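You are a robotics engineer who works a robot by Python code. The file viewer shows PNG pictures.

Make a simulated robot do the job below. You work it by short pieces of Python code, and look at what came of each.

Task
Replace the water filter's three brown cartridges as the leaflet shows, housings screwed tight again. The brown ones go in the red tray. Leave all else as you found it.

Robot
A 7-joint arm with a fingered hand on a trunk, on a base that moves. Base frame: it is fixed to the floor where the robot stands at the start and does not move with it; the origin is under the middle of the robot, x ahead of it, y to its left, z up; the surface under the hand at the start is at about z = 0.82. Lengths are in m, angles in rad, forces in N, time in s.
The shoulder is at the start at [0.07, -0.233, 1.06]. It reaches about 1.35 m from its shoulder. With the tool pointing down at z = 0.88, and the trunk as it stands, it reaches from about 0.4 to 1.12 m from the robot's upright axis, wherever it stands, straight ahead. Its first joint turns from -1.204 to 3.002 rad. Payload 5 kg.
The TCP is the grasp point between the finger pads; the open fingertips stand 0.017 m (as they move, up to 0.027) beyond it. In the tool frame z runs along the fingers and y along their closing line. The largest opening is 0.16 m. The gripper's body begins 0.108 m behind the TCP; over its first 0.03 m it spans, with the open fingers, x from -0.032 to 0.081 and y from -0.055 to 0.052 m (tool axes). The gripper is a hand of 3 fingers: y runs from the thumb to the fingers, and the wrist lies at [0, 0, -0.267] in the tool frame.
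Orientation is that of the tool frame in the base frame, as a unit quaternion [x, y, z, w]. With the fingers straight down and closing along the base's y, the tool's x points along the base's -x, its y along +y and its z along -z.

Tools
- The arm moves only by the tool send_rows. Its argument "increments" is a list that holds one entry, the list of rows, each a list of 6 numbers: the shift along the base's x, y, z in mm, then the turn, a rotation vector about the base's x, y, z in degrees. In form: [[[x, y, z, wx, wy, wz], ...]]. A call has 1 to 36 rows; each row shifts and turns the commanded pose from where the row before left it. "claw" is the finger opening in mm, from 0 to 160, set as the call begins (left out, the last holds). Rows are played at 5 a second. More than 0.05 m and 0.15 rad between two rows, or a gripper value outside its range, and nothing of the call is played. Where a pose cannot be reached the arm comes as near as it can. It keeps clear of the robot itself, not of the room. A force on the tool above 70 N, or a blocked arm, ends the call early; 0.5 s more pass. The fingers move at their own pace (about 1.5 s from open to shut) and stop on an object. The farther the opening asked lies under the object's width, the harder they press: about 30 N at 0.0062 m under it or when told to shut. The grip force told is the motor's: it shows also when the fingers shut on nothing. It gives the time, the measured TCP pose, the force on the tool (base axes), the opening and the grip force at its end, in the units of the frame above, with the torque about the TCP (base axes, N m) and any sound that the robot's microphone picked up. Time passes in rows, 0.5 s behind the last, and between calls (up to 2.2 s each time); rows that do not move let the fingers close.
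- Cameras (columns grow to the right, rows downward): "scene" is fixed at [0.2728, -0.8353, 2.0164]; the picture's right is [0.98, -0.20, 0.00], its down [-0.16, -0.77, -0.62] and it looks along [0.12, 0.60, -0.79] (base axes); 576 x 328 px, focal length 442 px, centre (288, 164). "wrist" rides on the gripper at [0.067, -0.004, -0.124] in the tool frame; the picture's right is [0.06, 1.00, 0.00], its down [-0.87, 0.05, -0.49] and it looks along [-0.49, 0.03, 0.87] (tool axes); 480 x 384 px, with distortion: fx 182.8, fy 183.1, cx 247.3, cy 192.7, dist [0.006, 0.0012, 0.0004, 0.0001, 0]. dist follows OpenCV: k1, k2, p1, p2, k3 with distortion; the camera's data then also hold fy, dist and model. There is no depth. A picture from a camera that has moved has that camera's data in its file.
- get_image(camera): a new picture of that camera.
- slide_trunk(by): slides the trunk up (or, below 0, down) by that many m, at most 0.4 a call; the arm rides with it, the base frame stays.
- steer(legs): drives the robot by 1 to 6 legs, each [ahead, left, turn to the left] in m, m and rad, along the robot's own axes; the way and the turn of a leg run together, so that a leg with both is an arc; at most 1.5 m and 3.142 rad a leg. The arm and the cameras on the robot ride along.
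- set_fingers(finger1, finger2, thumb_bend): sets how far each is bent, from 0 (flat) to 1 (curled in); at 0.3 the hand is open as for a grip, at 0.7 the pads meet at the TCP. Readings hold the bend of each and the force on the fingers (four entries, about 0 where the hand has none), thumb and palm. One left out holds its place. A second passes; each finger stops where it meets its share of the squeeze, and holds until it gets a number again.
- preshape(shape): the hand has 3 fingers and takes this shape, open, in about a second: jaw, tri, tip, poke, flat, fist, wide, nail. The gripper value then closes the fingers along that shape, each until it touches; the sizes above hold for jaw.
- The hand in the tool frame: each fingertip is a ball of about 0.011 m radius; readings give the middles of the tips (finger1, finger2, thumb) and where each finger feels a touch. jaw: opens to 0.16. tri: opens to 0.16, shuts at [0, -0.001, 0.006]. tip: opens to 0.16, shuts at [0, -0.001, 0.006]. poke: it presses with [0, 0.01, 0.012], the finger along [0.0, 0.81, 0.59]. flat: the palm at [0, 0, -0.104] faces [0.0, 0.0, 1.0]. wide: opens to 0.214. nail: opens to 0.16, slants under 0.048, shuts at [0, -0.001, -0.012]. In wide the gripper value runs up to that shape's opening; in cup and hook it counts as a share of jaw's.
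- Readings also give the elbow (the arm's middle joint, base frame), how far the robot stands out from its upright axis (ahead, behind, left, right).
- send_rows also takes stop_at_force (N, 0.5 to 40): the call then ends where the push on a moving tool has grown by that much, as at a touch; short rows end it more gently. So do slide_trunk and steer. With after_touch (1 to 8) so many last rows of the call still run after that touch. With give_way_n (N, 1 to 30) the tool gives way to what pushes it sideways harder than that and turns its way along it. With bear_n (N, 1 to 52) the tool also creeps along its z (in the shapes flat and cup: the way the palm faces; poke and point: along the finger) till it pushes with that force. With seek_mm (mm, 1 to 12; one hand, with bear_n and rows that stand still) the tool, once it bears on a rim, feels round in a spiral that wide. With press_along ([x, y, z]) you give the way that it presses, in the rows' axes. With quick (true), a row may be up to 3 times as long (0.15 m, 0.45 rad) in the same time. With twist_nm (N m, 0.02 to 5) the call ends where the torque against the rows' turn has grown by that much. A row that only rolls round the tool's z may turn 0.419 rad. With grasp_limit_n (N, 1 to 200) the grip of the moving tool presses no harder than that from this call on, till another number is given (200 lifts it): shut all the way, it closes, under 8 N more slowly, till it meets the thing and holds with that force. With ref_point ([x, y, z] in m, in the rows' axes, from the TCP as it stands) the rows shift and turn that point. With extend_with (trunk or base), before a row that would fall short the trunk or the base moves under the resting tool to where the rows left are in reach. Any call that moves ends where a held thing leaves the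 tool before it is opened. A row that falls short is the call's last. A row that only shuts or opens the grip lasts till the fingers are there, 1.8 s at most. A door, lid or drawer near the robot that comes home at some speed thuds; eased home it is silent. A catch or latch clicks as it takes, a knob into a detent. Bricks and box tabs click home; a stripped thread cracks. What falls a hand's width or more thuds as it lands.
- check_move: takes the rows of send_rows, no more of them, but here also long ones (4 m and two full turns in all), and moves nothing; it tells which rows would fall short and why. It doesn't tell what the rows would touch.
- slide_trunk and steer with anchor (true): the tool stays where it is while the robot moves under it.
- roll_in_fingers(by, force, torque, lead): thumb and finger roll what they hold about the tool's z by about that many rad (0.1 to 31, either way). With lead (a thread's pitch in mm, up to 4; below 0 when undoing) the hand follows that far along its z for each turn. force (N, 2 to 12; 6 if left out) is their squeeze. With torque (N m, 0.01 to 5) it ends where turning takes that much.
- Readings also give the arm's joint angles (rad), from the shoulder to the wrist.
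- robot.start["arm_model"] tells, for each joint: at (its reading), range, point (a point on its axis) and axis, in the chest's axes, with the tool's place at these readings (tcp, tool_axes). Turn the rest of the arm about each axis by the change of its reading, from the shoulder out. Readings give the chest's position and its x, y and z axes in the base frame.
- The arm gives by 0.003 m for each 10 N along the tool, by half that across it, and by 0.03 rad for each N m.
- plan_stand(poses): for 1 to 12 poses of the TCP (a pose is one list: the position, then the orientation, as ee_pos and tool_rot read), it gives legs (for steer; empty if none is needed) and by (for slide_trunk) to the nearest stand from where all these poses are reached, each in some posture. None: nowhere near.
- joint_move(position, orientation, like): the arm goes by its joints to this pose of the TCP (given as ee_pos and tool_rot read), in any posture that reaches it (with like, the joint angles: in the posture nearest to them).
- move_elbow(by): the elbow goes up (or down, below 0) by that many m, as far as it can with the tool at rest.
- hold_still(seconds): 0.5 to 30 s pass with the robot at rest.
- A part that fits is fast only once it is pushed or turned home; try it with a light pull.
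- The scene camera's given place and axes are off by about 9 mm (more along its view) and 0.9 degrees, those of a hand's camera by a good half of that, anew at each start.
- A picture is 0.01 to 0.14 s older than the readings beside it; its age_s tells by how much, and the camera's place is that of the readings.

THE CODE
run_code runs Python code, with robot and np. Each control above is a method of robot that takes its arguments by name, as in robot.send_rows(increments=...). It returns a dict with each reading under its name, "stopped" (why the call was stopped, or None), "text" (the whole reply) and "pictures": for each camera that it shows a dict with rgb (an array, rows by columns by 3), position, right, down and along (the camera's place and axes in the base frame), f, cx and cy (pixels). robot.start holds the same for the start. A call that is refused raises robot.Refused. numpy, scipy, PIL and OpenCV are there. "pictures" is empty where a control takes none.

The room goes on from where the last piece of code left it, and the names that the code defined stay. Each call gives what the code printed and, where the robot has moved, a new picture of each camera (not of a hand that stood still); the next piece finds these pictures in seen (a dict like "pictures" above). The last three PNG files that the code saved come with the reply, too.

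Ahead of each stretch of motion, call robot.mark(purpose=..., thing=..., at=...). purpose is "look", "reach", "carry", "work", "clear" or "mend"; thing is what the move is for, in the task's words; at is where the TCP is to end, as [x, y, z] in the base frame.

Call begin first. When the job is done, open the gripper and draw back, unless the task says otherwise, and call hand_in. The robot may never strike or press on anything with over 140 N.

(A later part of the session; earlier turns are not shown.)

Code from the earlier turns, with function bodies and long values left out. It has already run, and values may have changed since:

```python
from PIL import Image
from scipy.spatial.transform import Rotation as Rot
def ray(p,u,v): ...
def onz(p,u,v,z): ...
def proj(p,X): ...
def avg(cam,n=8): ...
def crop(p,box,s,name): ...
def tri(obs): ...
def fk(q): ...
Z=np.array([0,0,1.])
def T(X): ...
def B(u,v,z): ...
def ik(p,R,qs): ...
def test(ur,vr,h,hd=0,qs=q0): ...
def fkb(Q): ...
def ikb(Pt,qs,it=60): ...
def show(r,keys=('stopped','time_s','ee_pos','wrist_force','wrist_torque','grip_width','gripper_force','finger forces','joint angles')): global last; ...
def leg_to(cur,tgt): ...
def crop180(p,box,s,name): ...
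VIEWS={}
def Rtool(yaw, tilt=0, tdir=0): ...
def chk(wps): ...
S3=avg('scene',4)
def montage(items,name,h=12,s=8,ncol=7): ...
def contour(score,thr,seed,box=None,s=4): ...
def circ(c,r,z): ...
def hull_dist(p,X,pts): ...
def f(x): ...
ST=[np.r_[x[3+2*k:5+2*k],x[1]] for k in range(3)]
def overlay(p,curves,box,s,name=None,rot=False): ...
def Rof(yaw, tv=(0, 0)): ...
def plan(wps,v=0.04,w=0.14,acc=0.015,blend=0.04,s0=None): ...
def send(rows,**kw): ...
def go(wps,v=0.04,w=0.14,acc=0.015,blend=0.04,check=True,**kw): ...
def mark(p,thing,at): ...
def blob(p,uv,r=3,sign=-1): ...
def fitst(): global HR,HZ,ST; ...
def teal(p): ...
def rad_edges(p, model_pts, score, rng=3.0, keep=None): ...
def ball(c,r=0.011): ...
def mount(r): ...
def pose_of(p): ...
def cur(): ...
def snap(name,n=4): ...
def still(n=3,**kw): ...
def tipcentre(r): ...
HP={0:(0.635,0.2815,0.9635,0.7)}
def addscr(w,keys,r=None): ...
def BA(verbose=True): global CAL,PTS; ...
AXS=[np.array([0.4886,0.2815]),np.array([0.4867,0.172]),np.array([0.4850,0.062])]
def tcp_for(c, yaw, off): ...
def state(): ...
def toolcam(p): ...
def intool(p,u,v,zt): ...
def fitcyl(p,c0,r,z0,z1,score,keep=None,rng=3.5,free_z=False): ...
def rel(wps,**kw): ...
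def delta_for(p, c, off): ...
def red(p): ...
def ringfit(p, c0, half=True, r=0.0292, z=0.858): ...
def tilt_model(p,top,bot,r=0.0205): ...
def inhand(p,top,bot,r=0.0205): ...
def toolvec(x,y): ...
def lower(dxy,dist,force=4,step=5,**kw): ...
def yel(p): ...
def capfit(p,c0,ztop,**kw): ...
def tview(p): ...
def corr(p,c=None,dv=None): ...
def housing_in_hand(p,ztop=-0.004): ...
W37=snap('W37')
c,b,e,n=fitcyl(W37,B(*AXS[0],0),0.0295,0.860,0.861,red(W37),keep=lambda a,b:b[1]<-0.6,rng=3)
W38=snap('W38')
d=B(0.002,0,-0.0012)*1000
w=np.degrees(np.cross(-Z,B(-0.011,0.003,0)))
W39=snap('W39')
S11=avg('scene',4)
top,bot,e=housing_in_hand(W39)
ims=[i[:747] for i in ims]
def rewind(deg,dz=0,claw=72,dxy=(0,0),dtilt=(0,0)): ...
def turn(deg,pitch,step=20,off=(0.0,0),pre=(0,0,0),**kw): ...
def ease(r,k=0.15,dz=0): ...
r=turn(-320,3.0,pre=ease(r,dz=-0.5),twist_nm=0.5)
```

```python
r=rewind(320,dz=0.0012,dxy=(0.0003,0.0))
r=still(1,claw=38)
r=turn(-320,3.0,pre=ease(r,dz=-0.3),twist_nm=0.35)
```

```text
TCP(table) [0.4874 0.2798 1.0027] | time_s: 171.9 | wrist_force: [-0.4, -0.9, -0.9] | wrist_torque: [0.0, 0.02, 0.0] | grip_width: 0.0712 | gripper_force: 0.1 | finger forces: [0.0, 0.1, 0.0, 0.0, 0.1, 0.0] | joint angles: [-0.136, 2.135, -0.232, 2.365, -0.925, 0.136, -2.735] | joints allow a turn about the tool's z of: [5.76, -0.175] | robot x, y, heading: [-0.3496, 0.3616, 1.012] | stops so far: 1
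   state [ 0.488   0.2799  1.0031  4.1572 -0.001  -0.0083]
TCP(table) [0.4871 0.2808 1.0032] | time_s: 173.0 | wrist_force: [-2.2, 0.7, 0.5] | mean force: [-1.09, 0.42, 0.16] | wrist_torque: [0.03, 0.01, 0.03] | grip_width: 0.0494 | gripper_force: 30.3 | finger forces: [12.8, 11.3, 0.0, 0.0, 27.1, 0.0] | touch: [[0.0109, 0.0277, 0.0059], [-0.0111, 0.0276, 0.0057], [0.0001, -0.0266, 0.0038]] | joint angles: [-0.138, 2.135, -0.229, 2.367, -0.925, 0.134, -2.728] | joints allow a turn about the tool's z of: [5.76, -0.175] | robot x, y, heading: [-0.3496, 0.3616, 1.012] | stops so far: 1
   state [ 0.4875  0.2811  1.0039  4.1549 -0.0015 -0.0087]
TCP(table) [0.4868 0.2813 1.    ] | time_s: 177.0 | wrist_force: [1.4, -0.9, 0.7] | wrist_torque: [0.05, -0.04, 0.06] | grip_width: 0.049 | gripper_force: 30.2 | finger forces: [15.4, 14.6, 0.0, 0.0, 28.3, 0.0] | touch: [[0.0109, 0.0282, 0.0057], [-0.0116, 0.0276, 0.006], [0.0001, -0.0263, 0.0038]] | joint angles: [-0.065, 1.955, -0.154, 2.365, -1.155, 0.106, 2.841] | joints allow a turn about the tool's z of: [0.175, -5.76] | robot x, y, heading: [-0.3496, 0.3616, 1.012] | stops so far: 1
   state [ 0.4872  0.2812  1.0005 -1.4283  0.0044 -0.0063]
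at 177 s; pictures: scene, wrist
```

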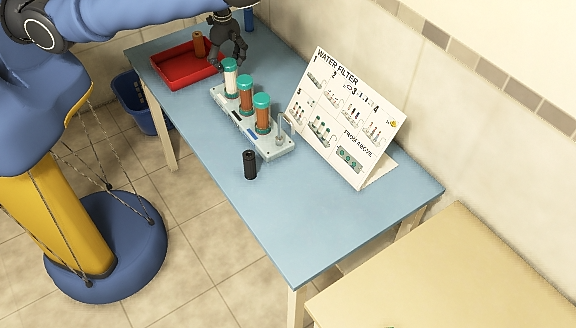

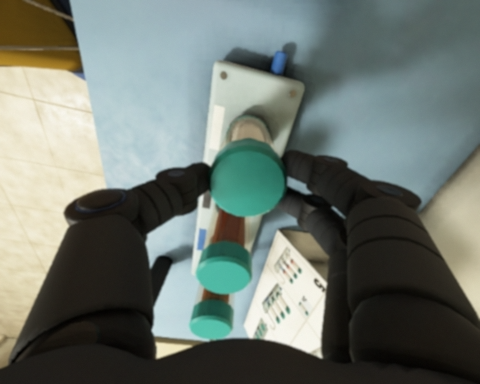

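```python
r=rewind(190,dz=0.001,dxy=(0.0003,0.0))
r=still(1,claw=38)
W40=snap('W40')
r=turn(-185,3.0,step=9,pre=ease(r),twist_nm=0.4)
W41=snap('W41');S12=avg('scene',4)
ims=[overlay(tview(VIEWS[w]),[],(205,95,295,220),6) for w in ('W40','W41')]
ims.append(overlay(S12,[],(205,30,265,113),9)[:747]);ims=[i[:747] for i in ims]
Image.fromarray(np.hstack(ims)).save('a.png')
```

```text
TCP(table) [0.4883 0.2823 1.0012] | time_s: 180.7 | wrist_force: [-0.3, 0.3, -0.4] | wrist_torque: [-0.01, 0.04, 0.0] | grip_width: 0.0719 | gripper_force: 0.1 | finger forces: [0.0, 0.1, 0.0, 0.0, 0.1, 0.1] | joint angles: [-0.098, 2.051, -0.202, 2.358, -1.023, 0.134, -0.48] | joints allow a turn about the tool's z of: [3.491, -2.443] | robot x, y, heading: [-0.3496, 0.3616, 1.012] | stops so far: 1
   state [ 0.488   0.2814  1.0017  1.8878 -0.0088  0.0011]
TCP(table) [0.4888 0.2822 1.0016] | time_s: 182.0 | wrist_force: [2.7, 2.0, 0.9] | mean force: [1.41, 1.36, 0.2] | wrist_torque: [-0.06, 0.03, -0.03] | grip_width: 0.0498 | gripper_force: 29.9 | finger forces: [13.2, 12.4, 0.0, 0.0, 29.5, 0.0] | touch: [[0.0123, 0.026, 0.0058], [-0.0111, 0.026, 0.006], [-0.0007, -0.029, 0.0038]] | joint angles: [-0.098, 2.051, -0.201, 2.358, -1.023, 0.134, -0.473] | joints allow a turn about the tool's z of: [3.491, -2.443] | robot x, y, heading: [-0.3496, 0.3616, 1.012] | stops so far: 1
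   state [ 0.4883  0.2819  1.0021  1.8794 -0.0093  0.0024]
TCP(table) [0.4878 0.2812 1.0003] | time_s: 186.2 | wrist_force: [0.4, -1.1, -0.3] | wrist_torque: [0.03, -0.02, -0.49] | grip_width: 0.0498 | gripper_force: 30.8 | finger forces: [14.5, 18.4, 0.1, 0.0, 28.8, 0.0] | touch: [[0.0121, 0.0254, 0.0061], [-0.0101, 0.0278, 0.0051], [-0.0006, -0.0282, 0.0038]] | joint angles: [-0.052, 1.958, -0.176, 2.365, -1.133, 0.098, 2.128] | joints allow a turn about the tool's z of: [0.873, -5.061] | robot x, y, heading: [-0.3496, 0.3616, 1.012] | stops so far: 1 | stopped in row 19: the torque grew by the amount asked; the commanded pose is now the measured one
   state [ 0.4883  0.2814  1.001  -0.7233  0.0087  0.0043]
at 186 s; pictures: scene, wrist, a.png
```

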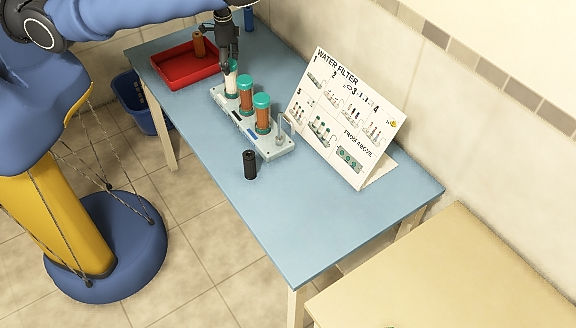

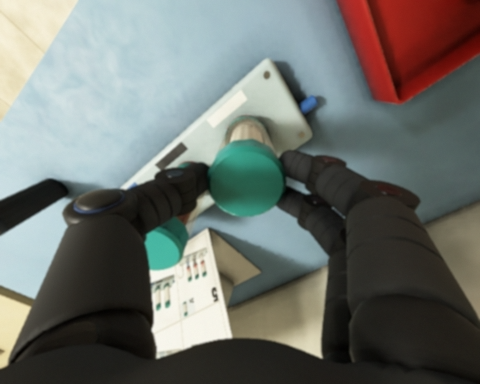

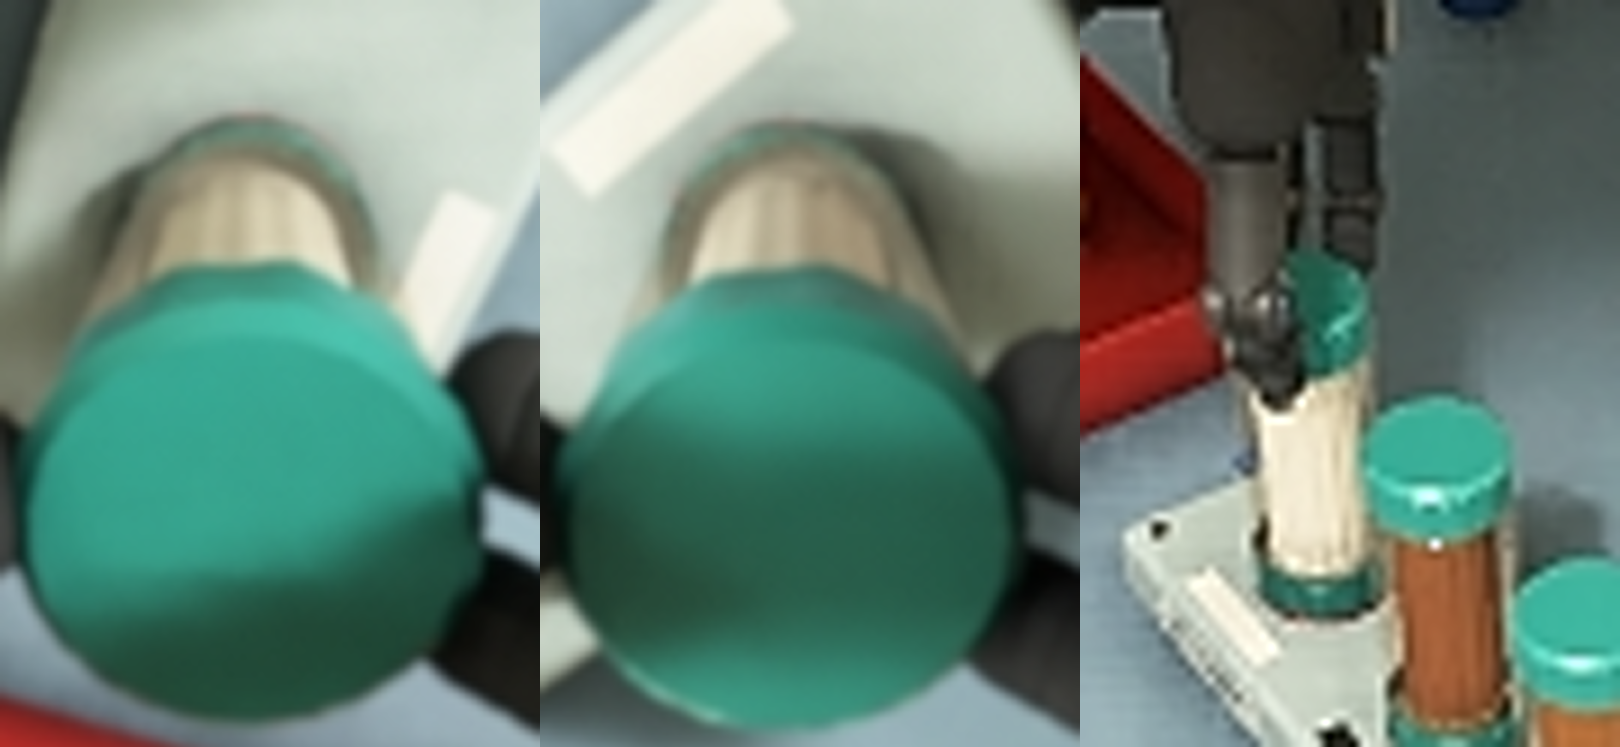

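```python
def snug(deg):
    r=send([[0,0,0,0,0,-deg/3]]*3+[[0]*6]*1);return r
for i in range(2):
    r=snug(5)
    if r['wrist_torque'][2]>0.6:break
W42=snap('W42')
ims=[overlay(tview(VIEWS[w]),[],(205,95,295,220),6) for w in ('W40','W41','W42')]
Image.fromarray(np.hstack(ims)).save('a.png')
```

```text
TCP(table) [0.4877 0.2813 1.0003] | time_s: 187.2 | wrist_force: [-1.6, -0.5, -0.1] | wrist_torque: [0.03, -0.01, 0.63] | grip_width: 0.0496 | gripper_force: 30.0 | finger forces: [16.9, 12.8, 0.0, 0.1, 26.8, 0.0] | touch: [[0.0126, 0.0262, 0.0047], [-0.0109, 0.0273, 0.0061], [-0.0006, -0.0283, 0.0041]] | joint angles: [-0.054, 1.957, -0.175, 2.367, -1.136, 0.096, 2.189] | joints allow a turn about the tool's z of: [0.698, -5.236] | robot x, y, heading: [-0.3496, 0.3616, 1.012] | stops so far: 1
   state [ 0.4878  0.282   1.0007 -0.7827  0.0104  0.0021]
at 187 s; pictures: scene, wrist, a.png
```

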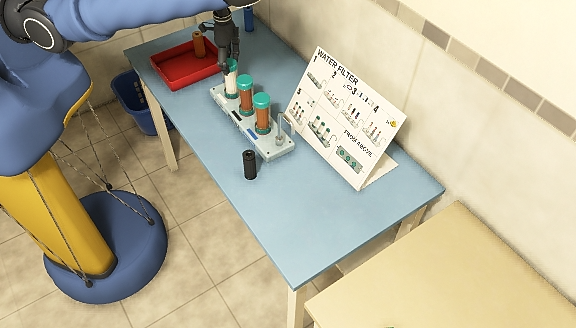

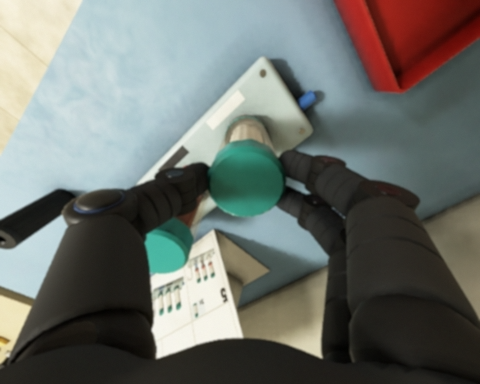

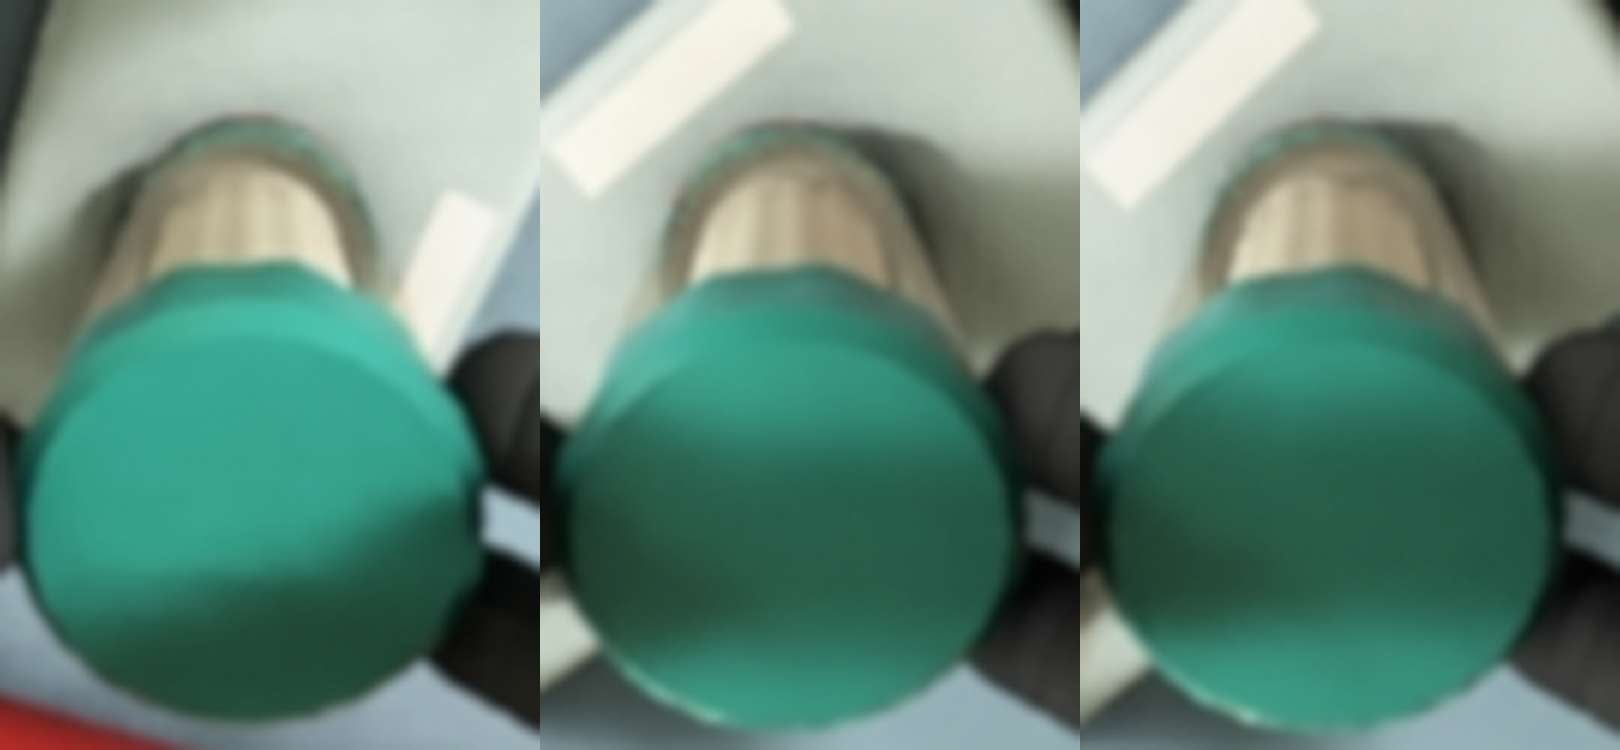

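```python
r=snug(2.5)
W43=snap('W43')
ims=[overlay(tview(VIEWS[w]),[],(205,95,295,220),6) for w in ('W41','W42','W43')]
Image.fromarray(np.hstack(ims)).save('a.png')
```

```text
TCP(table) [0.4876 0.2814 1.0001] | time_s: 188.2 | wrist_force: [-2.1, -0.2, -0.3] | wrist_torque: [0.04, -0.03, 1.04] | grip_width: 0.0496 | gripper_force: 30.0 | finger forces: [19.8, 11.7, 0.0, 0.0, 26.4, 0.1] | touch: [[0.0121, 0.0258, 0.0054], [-0.0115, 0.0275, 0.0059], [-0.0001, -0.0279, 0.004]] | joint angles: [-0.054, 1.955, -0.173, 2.365, -1.138, 0.096, 2.217] | joints allow a turn about the tool's z of: [0.698, -5.236] | robot x, y, heading: [-0.3496, 0.3616, 1.012] | stops so far: 1
   state [ 0.4878  0.2813  1.0002 -0.8102  0.0093  0.0042]
at 188 s; pictures: scene, wrist, a.png
```

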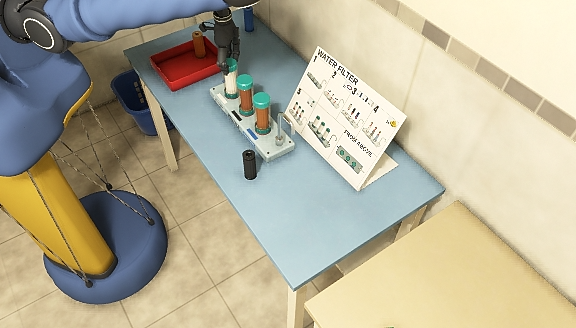

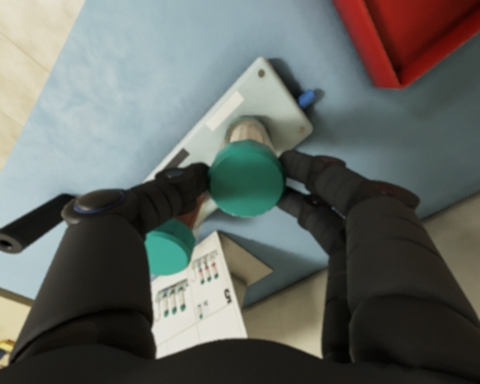

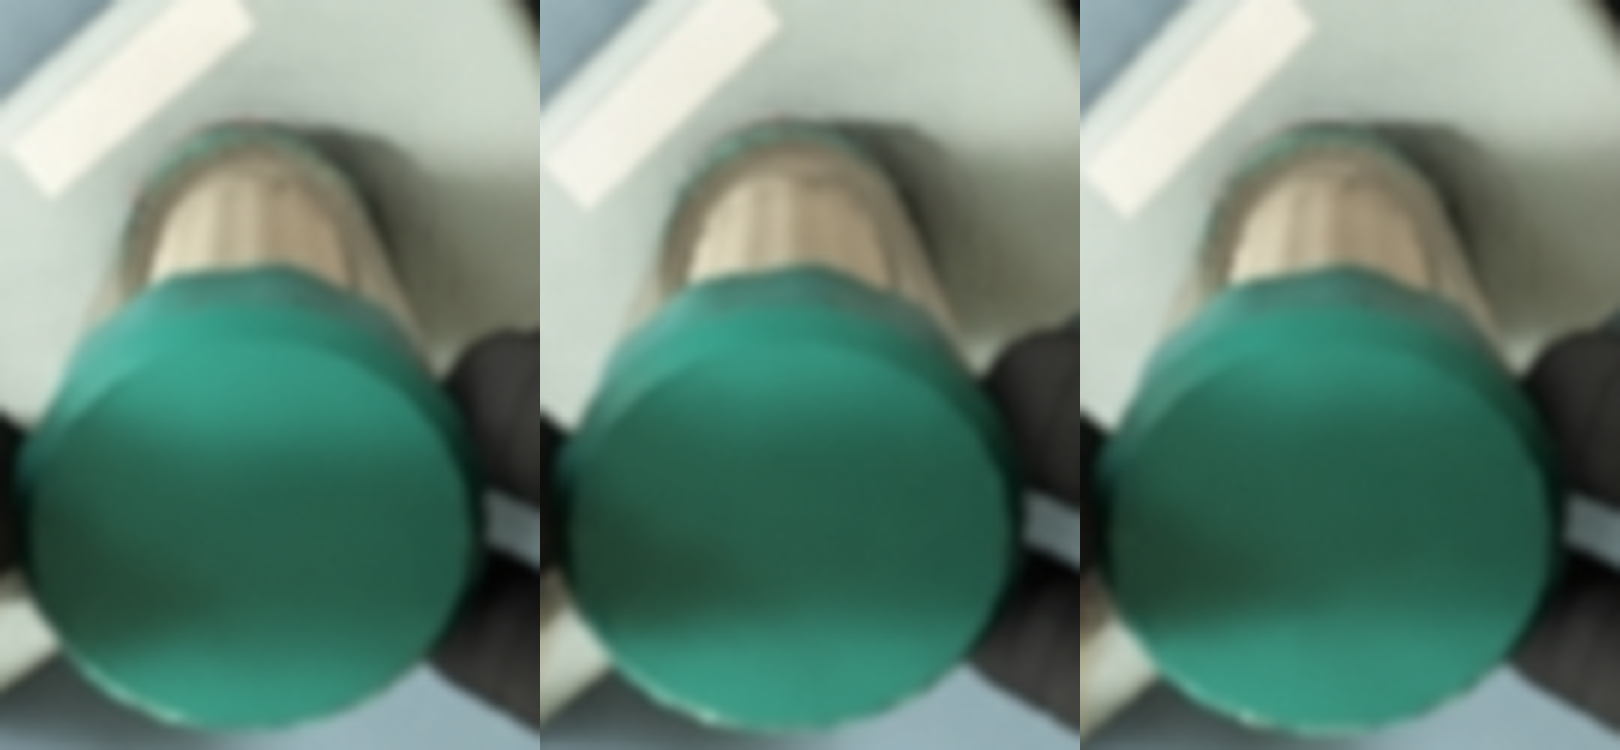

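```python
mark('clear','housing of the white stage',(0.488,0.281,1.04))
r=still(1,claw=76)
a=AXS[1]
mark('reach','housing of the black stage',(a[0],a[1],1.002))
r=go([(0.488,0.281,1.05,-0.9),(a[0],a[1],1.055,-1.42),(a[0],a[1],1.03,-1.45)],v=0.03,acc=0.012,blend=0.025)
W44=snap('W44');S12=avg('scene',4)
c,b,e,n=fitcyl(W44,B(*a,0),0.0283,1.0065-0.0214,1.0065,teal(W44));print(T(c),b,e,n,'tool',Rot.from_quat(W44['q']).inv().apply(c-W44['ee']))
overlay(W44,[circ(c,0.0283,1.0065),circ(ST[0],0.0283,1.0065),circ(ST[2],0.0283,1.0065)],(130,0,370,340),3,'a.png')
o=np.hstack([overlay(w,[],(205,40,285,145),9) for w in (S3,S12)]);Image.fromarray(o).save('c.png')
```

```text
TCP(table) [0.4883 0.2804 1.0002] | time_s: 189.6 | wrist_force: [-0.2, 0.5, -0.7] | mean force: [-1.03, 0.25, 0.71] | wrist_torque: [0.01, 0.01, -0.04] | grip_width: 0.0752 | gripper_force: 0.1 | finger forces: [0.0, 0.0, 0.1, 0.0, 0.1, 0.0] | joint angles: [-0.052, 1.955, -0.175, 2.365, -1.14, 0.096, 2.246] | joints allow a turn about the tool's z of: [0.698, -5.236] | robot x, y, heading: [-0.3496, 0.3616, 1.012] | stops so far: 1
   state [ 0.4886  0.2811  1.0006 -0.8428  0.0088  0.0033]
TCP(table) [0.4859 0.1719 1.0305] | time_s: 192.4 | wrist_force: [0.7, -0.2, 0.0] | wrist_torque: [-0.01, 0.0, 0.0] | grip_width: 0.0752 | gripper_force: 0.1 | finger forces: [0.0, 0.1, 0.0, 0.1, 0.0, 0.1] | joint angles: [0.356, 2.084, -0.637, 2.325, -1.08, 0.192, 2.615] | joints allow a turn about the tool's z of: [0.349, -5.585] | robot x, y, heading: [-0.3496, 0.3616, 1.012] | stops so far: 1
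   state [ 0.4865  0.1722  1.0315 -1.4539 -0.0025 -0.0013]
[0.4853 0.1708 1.0065] 0.0509928754148225 0.8865277682592414 102 tool [-0.0014 -0.0019  0.026 ]
at 192 s; pictures: scene, wrist, a.png, c.png
```

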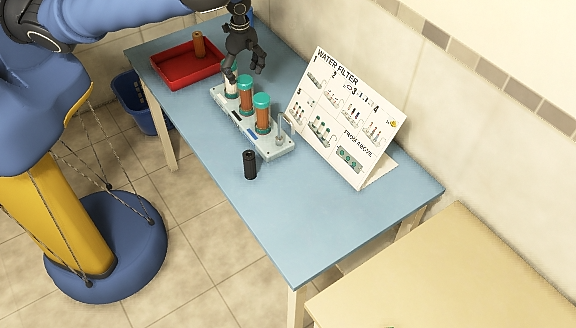

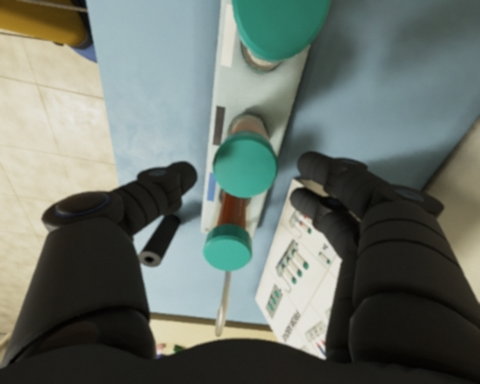

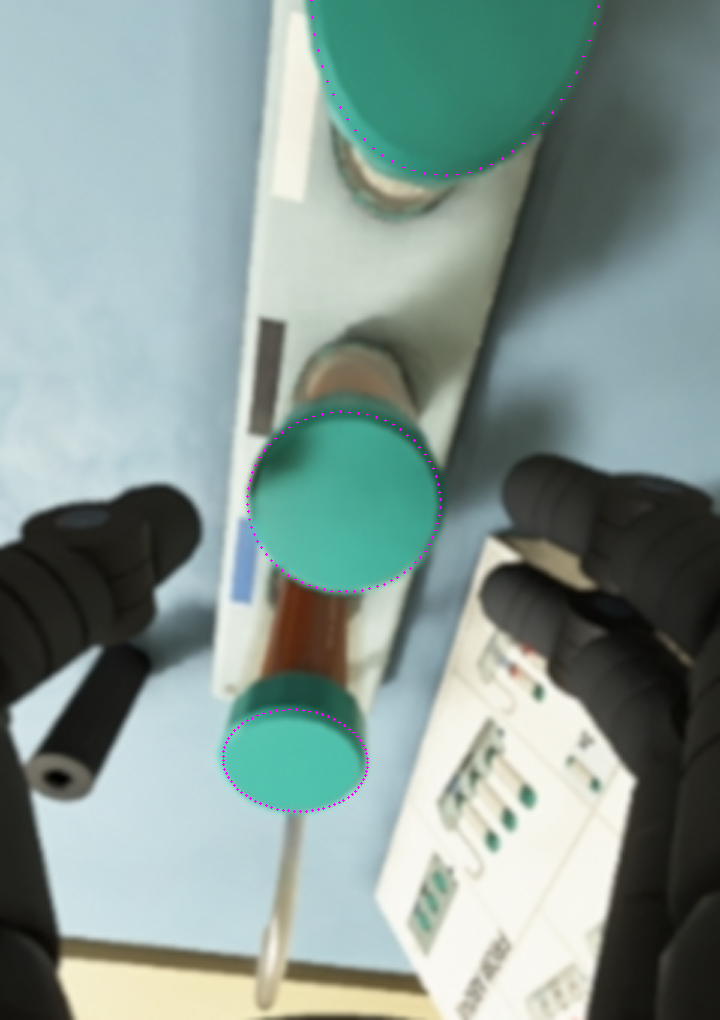

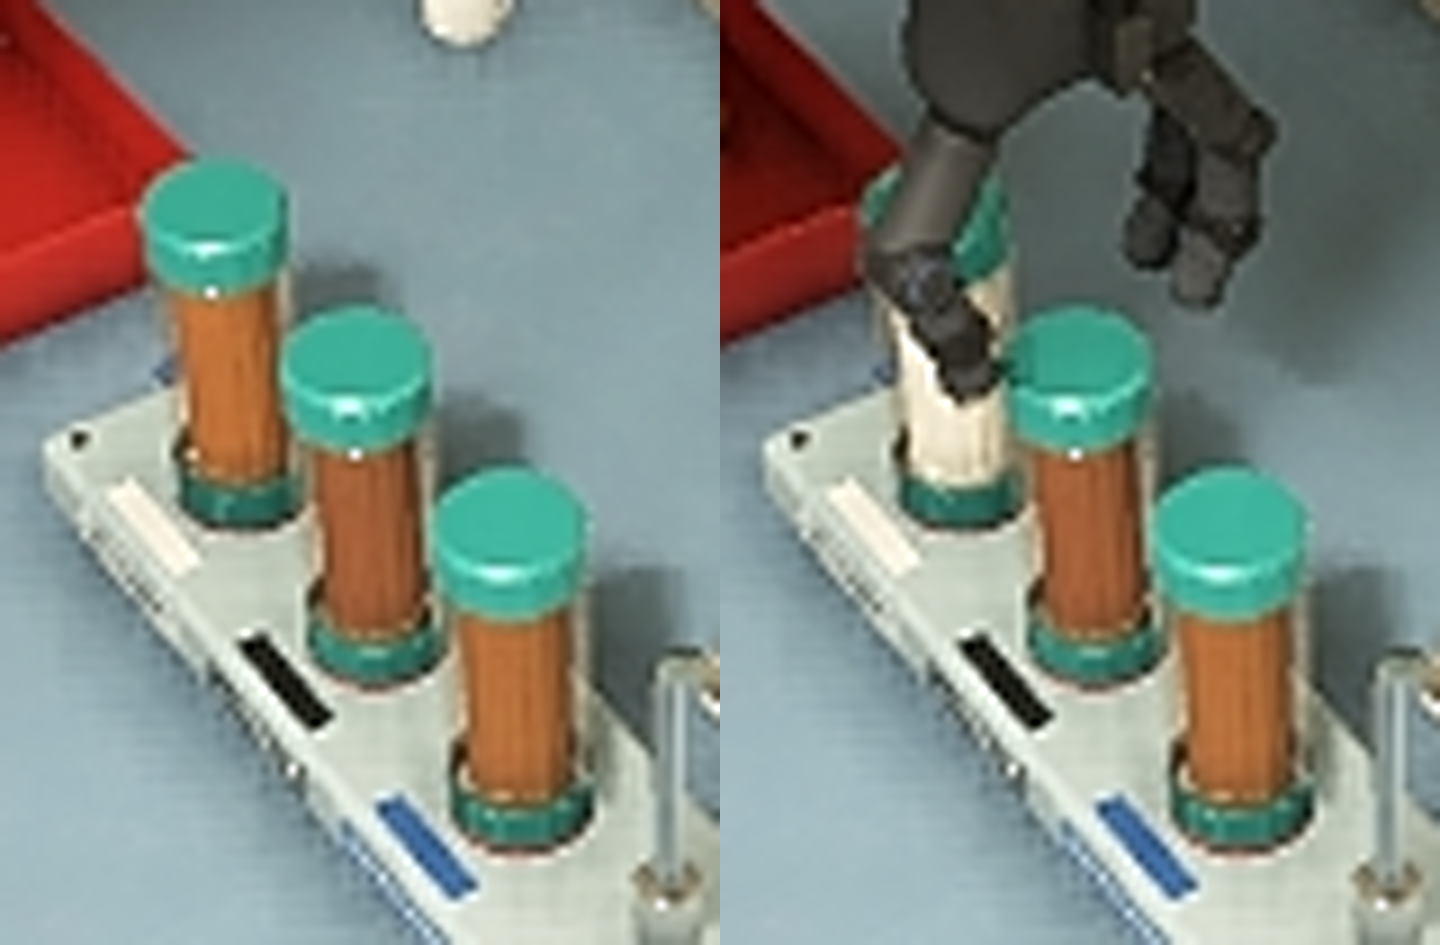

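```python
d=delta_for(W44,c,(0.0,-0.0003,-0.0045));print(d)
r=rel([np.r_[d,-0.22]],v=0.014,w=0.1,acc=0.006,check=False)
r=still(1,claw=38);print(tipcentre(r))
mark('work','unscrew the housing of the black stage',(a[0],a[1],1.013))
e=ease(r)
r=send([[e[0],e[1],0,0,0,1.5],[0,0,0,0,0,1.5],[0,0,0,0,0,1.5]])
r=turn(317,3.0,pre=ease(r))
```

```text
[-0.0015 -0.0016 -0.0305]
TCP(table) [0.4835 0.1694 1.    ] | time_s: 194.0 | wrist_force: [0.5, -0.9, 0.4] | wrist_torque: [0.05, -0.03, 0.0] | grip_width: 0.0752 | gripper_force: 0.0 | finger forces: [0.1, 0.0, 0.0, 0.0, 0.0, 0.1] | joint angles: [0.351, 2.042, -0.684, 2.321, -1.065, 0.126, 2.824] | joints allow a turn about the tool's z of: [0.175, -5.76] | robot x, y, heading: [-0.3496, 0.3616, 1.012] | stops so far: 1
   state [ 0.4845  0.1702  1.     -1.6703  0.0013  0.0007]
TCP(table) [0.4846 0.1706 0.9994] | time_s: 195.3 | wrist_force: [-1.7, -0.9, -0.4] | mean force: [-1.0, -0.04, -0.09] | wrist_torque: [0.0, 0.0, -0.06] | grip_width: 0.051 | gripper_force: 30.3 | finger forces: [13.0, 13.2, 0.1, 0.1, 28.1, 0.0] | touch: [[0.0126, 0.0283, 0.005], [-0.0108, 0.0283, 0.005], [-0.0006, -0.0283, 0.0044]] | joint angles: [0.349, 2.04, -0.682, 2.321, -1.068, 0.126, 2.826] | joints allow a turn about the tool's z of: [0.175, -5.76] | robot x, y, heading: [-0.3496, 0.3616, 1.012] | stops so far: 1
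   state [ 0.4848  0.1709  0.9988 -1.669  -0.0021 -0.0035]
(array([0.0008, 0.001 ]), np.float64(0.03679812112714499))
TCP(table) [0.4846 0.1706 0.9995] | time_s: 196.2 | wrist_force: [1.4, -1.0, 0.4] | wrist_torque: [0.06, -0.05, -0.06] | grip_width: 0.0508 | gripper_force: 29.9 | finger forces: [13.5, 14.0, 0.0, 0.1, 26.9, 0.1] | touch: [[0.0126, 0.0283, 0.0056], [-0.0102, 0.0278, 0.0062], [-0.0005, -0.0279, 0.0043]] | joint angles: [0.349, 2.042, -0.682, 2.323, -1.063, 0.124, 2.756] | joints allow a turn about the tool's z of: [0.175, -5.76] | robot x, y, heading: [-0.3496, 0.3616, 1.012] | stops so far: 1
   state [ 0.4852  0.1701  0.9988 -1.5985  0.0026 -0.0013]
TCP(table) [0.4857 0.1728 1.0014] | time_s: 199.9 | wrist_force: [-0.7, 2.6, -1.7] | wrist_torque: [0.0, -0.01, -0.05] | grip_width: 0.0502 | gripper_force: 30.0 | finger forces: [14.9, 13.4, 0.0, 0.0, 29.1, 0.0] | touch: [[0.0124, 0.0267, 0.0058], [-0.0108, 0.0277, 0.0067], [-0.0013, -0.027, 0.0041]] | joint angles: [0.108, 2.208, -0.641, 2.328, -0.801, 0.155, -2.756] | joints allow a turn about the tool's z of: [5.76, -0.175] | robot x, y, heading: [-0.3496, 0.3616, 1.012] | stops so far: 1
   state [ 0.4858  0.172   1.0018  3.9405 -0.003  -0.003 ]
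at 200 s; pictures: scene, wrist
```

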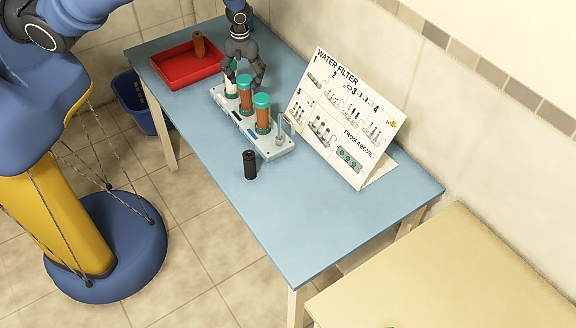

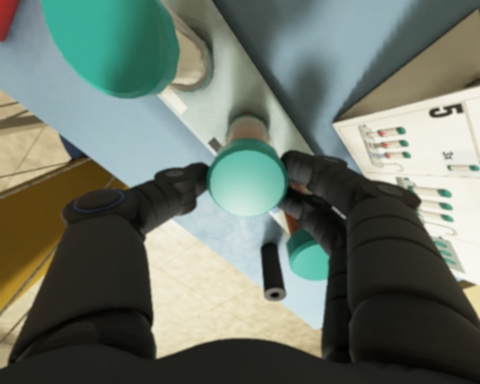

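```python
def unscrew_rest(lastdeg=150):
    for k in range(2):
        r=rewind(-321,dz=0.0)
        r=still(1,claw=38)
        r=turn(321,3.0,pre=ease(r))
        if r['stopped']: return r
    r=rewind(-lastdeg-60)
    r=still(1,claw=38)
    return turn(lastdeg,10.0,pre=ease(r))
r=unscrew_rest(150)
```

```text
TCP(table) [0.4858 0.1723 1.0019] | time_s: 205.0 | wrist_force: [-0.3, 0.2, 0.6] | wrist_torque: [0.02, 0.02, -0.02] | grip_width: 0.0719 | gripper_force: 0.1 | finger forces: [0.0, 0.0, 0.0, 0.1, 0.0, 0.0] | joint angles: [0.349, 2.042, -0.677, 2.327, -1.07, 0.124, 2.826] | joints allow a turn about the tool's z of: [0.175, -5.76] | robot x, y, heading: [-0.3496, 0.3616, 1.012] | stops so far: 1
   state [ 0.4854  0.1715  1.0021 -1.6651  0.0024 -0.0048]
TCP(table) [0.4855 0.1723 1.0015] | time_s: 206.3 | wrist_force: [-1.0, -1.8, -0.4] | mean force: [-0.22, -0.42, -0.18] | wrist_torque: [0.02, -0.07, 0.04] | grip_width: 0.0499 | gripper_force: 29.7 | finger forces: [14.1, 12.9, 0.1, 0.1, 27.5, 0.0] | touch: [[0.014, 0.0281, 0.0059], [-0.0125, 0.0267, 0.0057], [0.0019, -0.0267, 0.0036]] | joint angles: [0.349, 2.042, -0.679, 2.327, -1.07, 0.122, 2.822] | joints allow a turn about the tool's z of: [0.175, -5.76] | robot x, y, heading: [-0.3496, 0.3616, 1.012] | stops so far: 1
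   state [ 0.4855  0.1716  1.0019 -1.6625  0.0048 -0.0051]
TCP(table) [0.4852 0.1716 1.0039] | time_s: 210.4 | wrist_force: [1.3, 0.6, -0.7] | wrist_torque: [-0.02, -0.09, -0.04] | grip_width: 0.0487 | gripper_force: 29.6 | finger forces: [14.9, 13.4, 0.0, 0.0, 26.2, 0.0] | touch: [[0.0137, 0.0279, 0.0062], [-0.013, 0.0271, 0.006], [0.0023, -0.0278, 0.0048]] | joint angles: [0.117, 2.208, -0.637, 2.328, -0.812, 0.166, -2.761] | joints allow a turn about the tool's z of: [5.76, -0.175] | robot x, y, heading: [-0.3496, 0.3616, 1.012] | stops so far: 1
   state [ 0.4854  0.1713  1.0042  3.944  -0.0043 -0.0046]
TCP(table) [0.4854 0.1711 1.0038] | time_s: 215.3 | wrist_force: [0.7, -1.5, -0.3] | wrist_torque: [-0.02, -0.02, 0.02] | grip_width: 0.0714 | gripper_force: 0.1 | finger forces: [0.0, 0.0, 0.0, 0.0, 0.0, 0.0] | joint angles: [0.351, 2.047, -0.677, 2.325, -1.066, 0.134, 2.824] | joints allow a turn about the tool's z of: [0.175, -5.76] | robot x, y, heading: [-0.3496, 0.3616, 1.012] | stops so far: 1
   state [ 0.4853  0.1718  1.0045 -1.6665  0.0011  0.0002]
TCP(table) [0.4851 0.1712 1.0034] | time_s: 217.1 | wrist_force: [-1.8, 2.5, 0.3] | mean force: [-0.11, 0.01, 0.23] | wrist_torque: [0.04, -0.03, 0.05] | grip_width: 0.0488 | gripper_force: 30.1 | finger forces: [13.8, 13.0, 0.0, 0.0, 28.1, 0.0] | touch: [[0.0112, 0.0292, 0.0058], [-0.0123, 0.0272, 0.0063], [0.0003, -0.0275, 0.005]] | joint angles: [0.353, 2.049, -0.679, 2.327, -1.065, 0.133, 2.819] | joints allow a turn about the tool's z of: [0.175, -5.76] | robot x, y, heading: [-0.3496, 0.3616, 1.012] | stops so far: 1
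   state [ 0.4851  0.1714  1.0034 -1.6589  0.0019 -0.0009]
TCP(table) [0.4855 0.1727 1.0077] | time_s: 221.1 | wrist_force: [3.6, 3.6, -7.6] | wrist_torque: [-0.01, -0.01, -0.03] | grip_width: 0.0478 | gripper_force: 29.9 | finger forces: [16.0, 14.4, 0.0, 0.1, 27.6, 0.1] | touch: [[0.0104, 0.0282, 0.0052], [-0.012, 0.0274, 0.0065], [-0.0004, -0.0277, 0.0048]] | joint angles: [0.124, 2.213, -0.644, 2.334, -0.805, 0.162, -2.758] | joints allow a turn about the tool's z of: [5.76, -0.175] | robot x, y, heading: [-0.3496, 0.3616, 1.012] | stops so far: 1
   state [0.4859 0.1721 1.0075 3.9413 0.0012 0.0014]
TCP(table) [0.4843 0.1711 1.0081] | time_s: 225.8 | wrist_force: [-0.1, -0.7, -0.3] | wrist_torque: [-0.02, 0.02, 0.03] | grip_width: 0.0712 | gripper_force: 0.1 | finger forces: [0.0, 0.0, 0.0, 0.1, 0.0, 0.0] | joint angles: [0.283, 2.1, -0.663, 2.328, -0.986, 0.15, 0.89] | joints allow a turn about the tool's z of: [2.094, -3.84] | robot x, y, heading: [-0.3496, 0.3616, 1.012] | stops so far: 1
   state [0.4843 0.1723 1.0091 0.2739 0.0001 0.0041]
TCP(table) [0.485  0.1713 1.0078] | time_s: 226.9 | wrist_force: [2.1, -2.1, 0.2] | mean force: [1.14, -1.22, -0.14] | wrist_torque: [0.03, 0.02, -0.01] | grip_width: 0.0509 | gripper_force: 30.3 | finger forces: [11.3, 12.4, 0.0, 0.0, 27.6, 0.0] | touch: [[0.011, 0.0267, 0.0051], [-0.0126, 0.0282, 0.0051], [0.0003, -0.028, 0.004]] | joint angles: [0.283, 2.1, -0.661, 2.327, -0.986, 0.15, 0.883] | joints allow a turn about the tool's z of: [2.094, -3.84] | robot x, y, heading: [-0.3496, 0.3616, 1.012] | stops so far: 1
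   state [0.4851 0.1713 1.0083 0.2778 0.0006 0.0047]
TCP(table) [0.4859 0.1709 1.013 ] | time_s: 229.2 | wrist_force: [0.3, 0.0, -1.9] | wrist_torque: [0.01, -0.01, 0.0] | grip_width: 0.0498 | gripper_force: 29.7 | finger forces: [13.2, 14.7, 0.1, 0.0, 27.6, 0.0] | touch: [[0.0105, 0.0273, 0.0051], [-0.0114, 0.0283, 0.0058], [-0.0007, -0.0286, 0.0042]] | joint angles: [0.169, 2.183, -0.635, 2.328, -0.873, 0.176, -1.719] | joints allow a turn about the tool's z of: [4.712, -1.222] | robot x, y, heading: [-0.3497, 0.3616, 1.012] | stops so far: 1
   state [ 0.4855  0.1706  1.0134  2.8964 -0.0055 -0.0033]
at 229 s; pictures: scene, wrist
```

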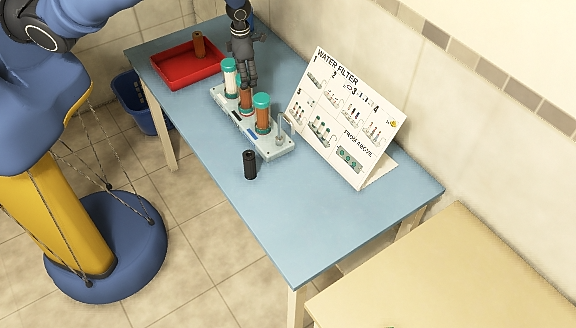

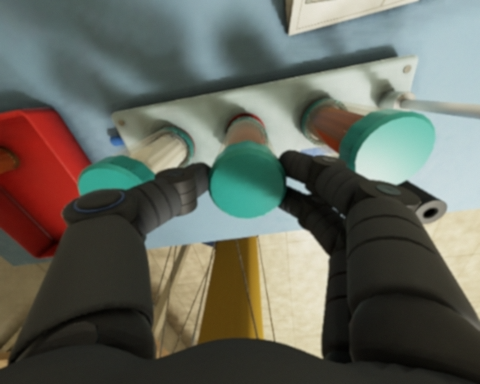

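```python
mark('carry','housing of the black stage',(0.635,0.275,0.963))
r=send([[0,0,2,0,0,0],[0,0,4,0,0,0],[0,0,5,0,0,0]],stop_at_force=6)
if not r['stopped']:
    s=state()
    r=go([(0.4855,0.1715,1.175,s[3]),(0.635,0.275,1.15,2.2),(0.635,0.275,0.974,2.0)],v=0.033,acc=0.011,blend=[0.02,0.06])
    r=lower((0,0),22,force=3,step=4)
    W45=snap('W45');S13=avg('scene',4)
    overlay(S13,[],(205,30,305,145),8,'b.png')
```

```text
TCP(table) [0.4852 0.1705 1.0252] | time_s: 230.4 | wrist_force: [0.6, 0.4, -1.1] | wrist_torque: [0.01, -0.03, -0.01] | grip_width: 0.0498 | gripper_force: 29.7 | finger forces: [13.3, 14.7, 0.0, 0.0, 27.6, 0.1] | touch: [[0.0108, 0.0263, 0.005], [-0.0121, 0.0284, 0.006], [-0.0003, -0.0279, 0.0045]] | joint angles: [0.183, 2.201, -0.632, 2.33, -0.876, 0.199, -1.716] | joints allow a turn about the tool's z of: [4.712, -1.222] | robot x, y, heading: [-0.3496, 0.3616, 1.012] | stops so far: 1
   state [ 0.4845  0.1703  1.0256  2.8936 -0.0058 -0.0025]
TCP(table) [0.6339 0.2748 0.9726] | time_s: 234.4 | wrist_force: [1.1, -0.1, -0.7] | wrist_torque: [0.0, -0.02, -0.01] | grip_width: 0.0496 | gripper_force: 30.2 | finger forces: [14.3, 15.5, 0.0, 0.0, 28.0, 0.0] | touch: [[0.0106, 0.027, 0.005], [-0.0117, 0.0281, 0.0059], [0.0002, -0.0279, 0.0039]] | joint angles: [-0.384, 2.059, -0.026, 2.023, -0.979, 0.215, -0.784] | joints allow a turn about the tool's z of: [3.84, -2.269] | robot x, y, heading: [-0.3496, 0.3616, 1.012] | stops so far: 1
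   state [ 0.634   0.2753  0.9725  2.0024  0.0004 -0.0009]
TCP(table) [0.6356 0.2762 0.9605] | time_s: 236.0 | wrist_force: [0.7, 0.2, 0.3] | wrist_torque: [-0.01, 0.03, 0.0] | grip_width: 0.0497 | gripper_force: 30.1 | finger forces: [14.8, 15.2, 0.0, 0.0, 28.7, 0.0] | touch: [[0.0109, 0.0273, 0.005], [-0.0119, 0.0285, 0.006], [-0.0006, -0.0281, 0.004]] | joint angles: [-0.412, 2.054, -0.017, 2.018, -0.965, 0.201, -0.784] | joints allow a turn about the tool's z of: [3.84, -2.269] | robot x, y, heading: [-0.3496, 0.3616, 1.012] | stops so far: 1 | stopped in row 5: the force on the tool changed by as much as was asked; the commanded pose now lies on the row's line, as far along as the tool got
   state [ 0.6355  0.2758  0.9605  2.0017 -0.0004  0.0005]
at 236 s; pictures: scene, wrist, b.png
```

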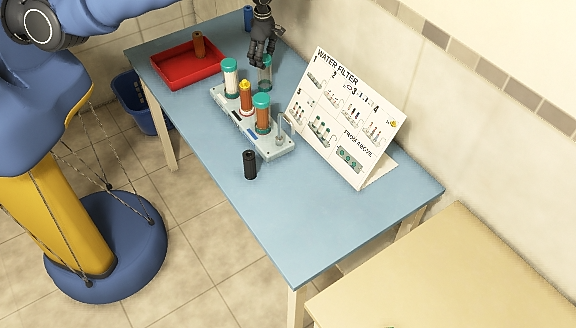

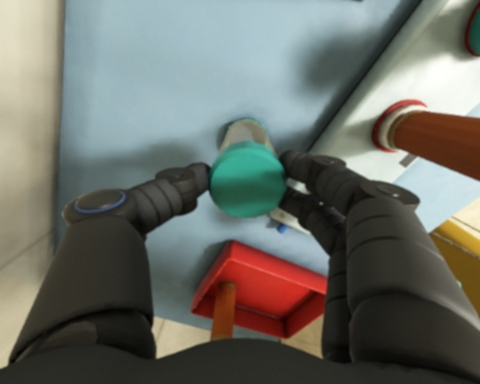

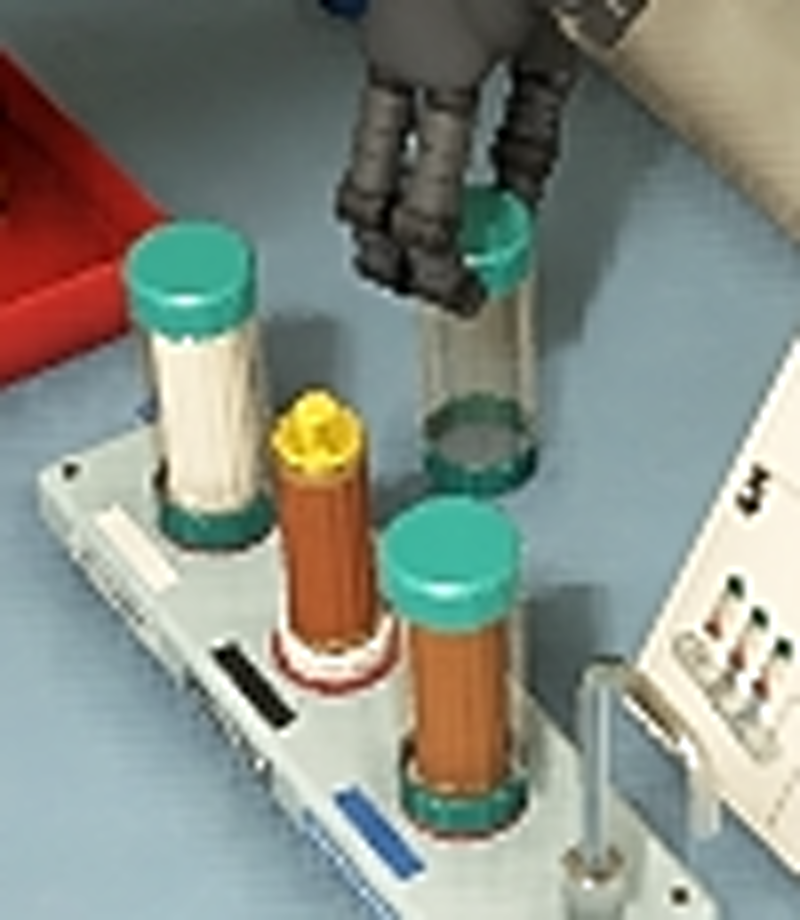

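```python
HP[1]=(0.6355,0.276,0.9605,2.0)
AXS[1]=np.array([0.4855,0.1715]);a=AXS[1]
mark('clear','housing of the black stage',(0.635,0.276,1.03))
r=still(1,claw=74)
t=tcp_for(a,1.55,(-0.001,0.0025))
mark('reach','brown cartridge of the black stage',(t[0],t[1],0.967))
r=go([(0.6355,0.276,1.055,2.0),(0.57,0.19,1.06,1.7),(t[0],t[1],1.055,1.55),(t[0],t[1],1.02,1.55)],v=0.035,acc=0.012,blend=0.035)
W46=snap('W46')
c,b,e,n=capfit(W46,B(*a,0),0.986);print(T(c),b,e,n,'tool',Rot.from_quat(W46['q']).inv().apply(c-W46['ee']))
c2,b,e,n=fitcyl(W46,B(*a,0),0.0295,0.860,0.861,red(W46),keep=lambda a,b:b[1]<0.1,rng=3);print(T(c2),b,e,n,'tool',Rot.from_quat(W46['q']).inv().apply(c2-W46['ee']))
overlay(W46,[circ(c,0.0192,0.986),circ(c2,0.0295,0.861)],(190,100,310,220),7,'a.png');
```

```text
TCP(table) [0.6353 0.2761 0.9605] | time_s: 237.2 | wrist_force: [0.1, -1.2, -0.3] | mean force: [-0.03, 0.27, 0.4] | wrist_torque: [0.01, 0.01, -0.02] | grip_width: 0.0735 | gripper_force: 0.1 | finger forces: [0.0, 0.1, 0.1, 0.0, 0.0, 0.0] | joint angles: [-0.412, 2.054, -0.019, 2.018, -0.965, 0.199, -0.784] | joints allow a turn about the tool's z of: [3.84, -2.269] | robot x, y, heading: [-0.3496, 0.3616, 1.012] | stops so far: 1
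   state [0.6353 0.2757 0.9605 2.0017 0.0007 0.0005]
TCP(table) [0.4866 0.173  1.0188] | time_s: 240.6 | wrist_force: [0.0, -0.5, 0.0] | wrist_torque: [0.02, 0.01, -0.04] | grip_width: 0.0735 | gripper_force: 0.1 | finger forces: [0.0, 0.0, 0.0, 0.1, 0.1, 0.0] | joint angles: [0.318, 2.1, -0.646, 2.328, -1.031, 0.173, -0.387] | joints allow a turn about the tool's z of: [3.316, -2.618] | robot x, y, heading: [-0.3496, 0.3616, 1.012] | stops so far: 1
   state [ 0.4867  0.1723  1.0192  1.5495  0.0049 -0.0017]
[0.4868 0.1725 0.986 ] -0.20473117448248063 0.6437403995451995 65 tool [-0.0009  0.0003  0.0336]
[0.487  0.1715 0.861 ] 0.028773473472291908 0.08066441819575543 33 tool [-0.0001  0.0007  0.1586]
at 241 s; pictures: scene, wrist, a.png
```

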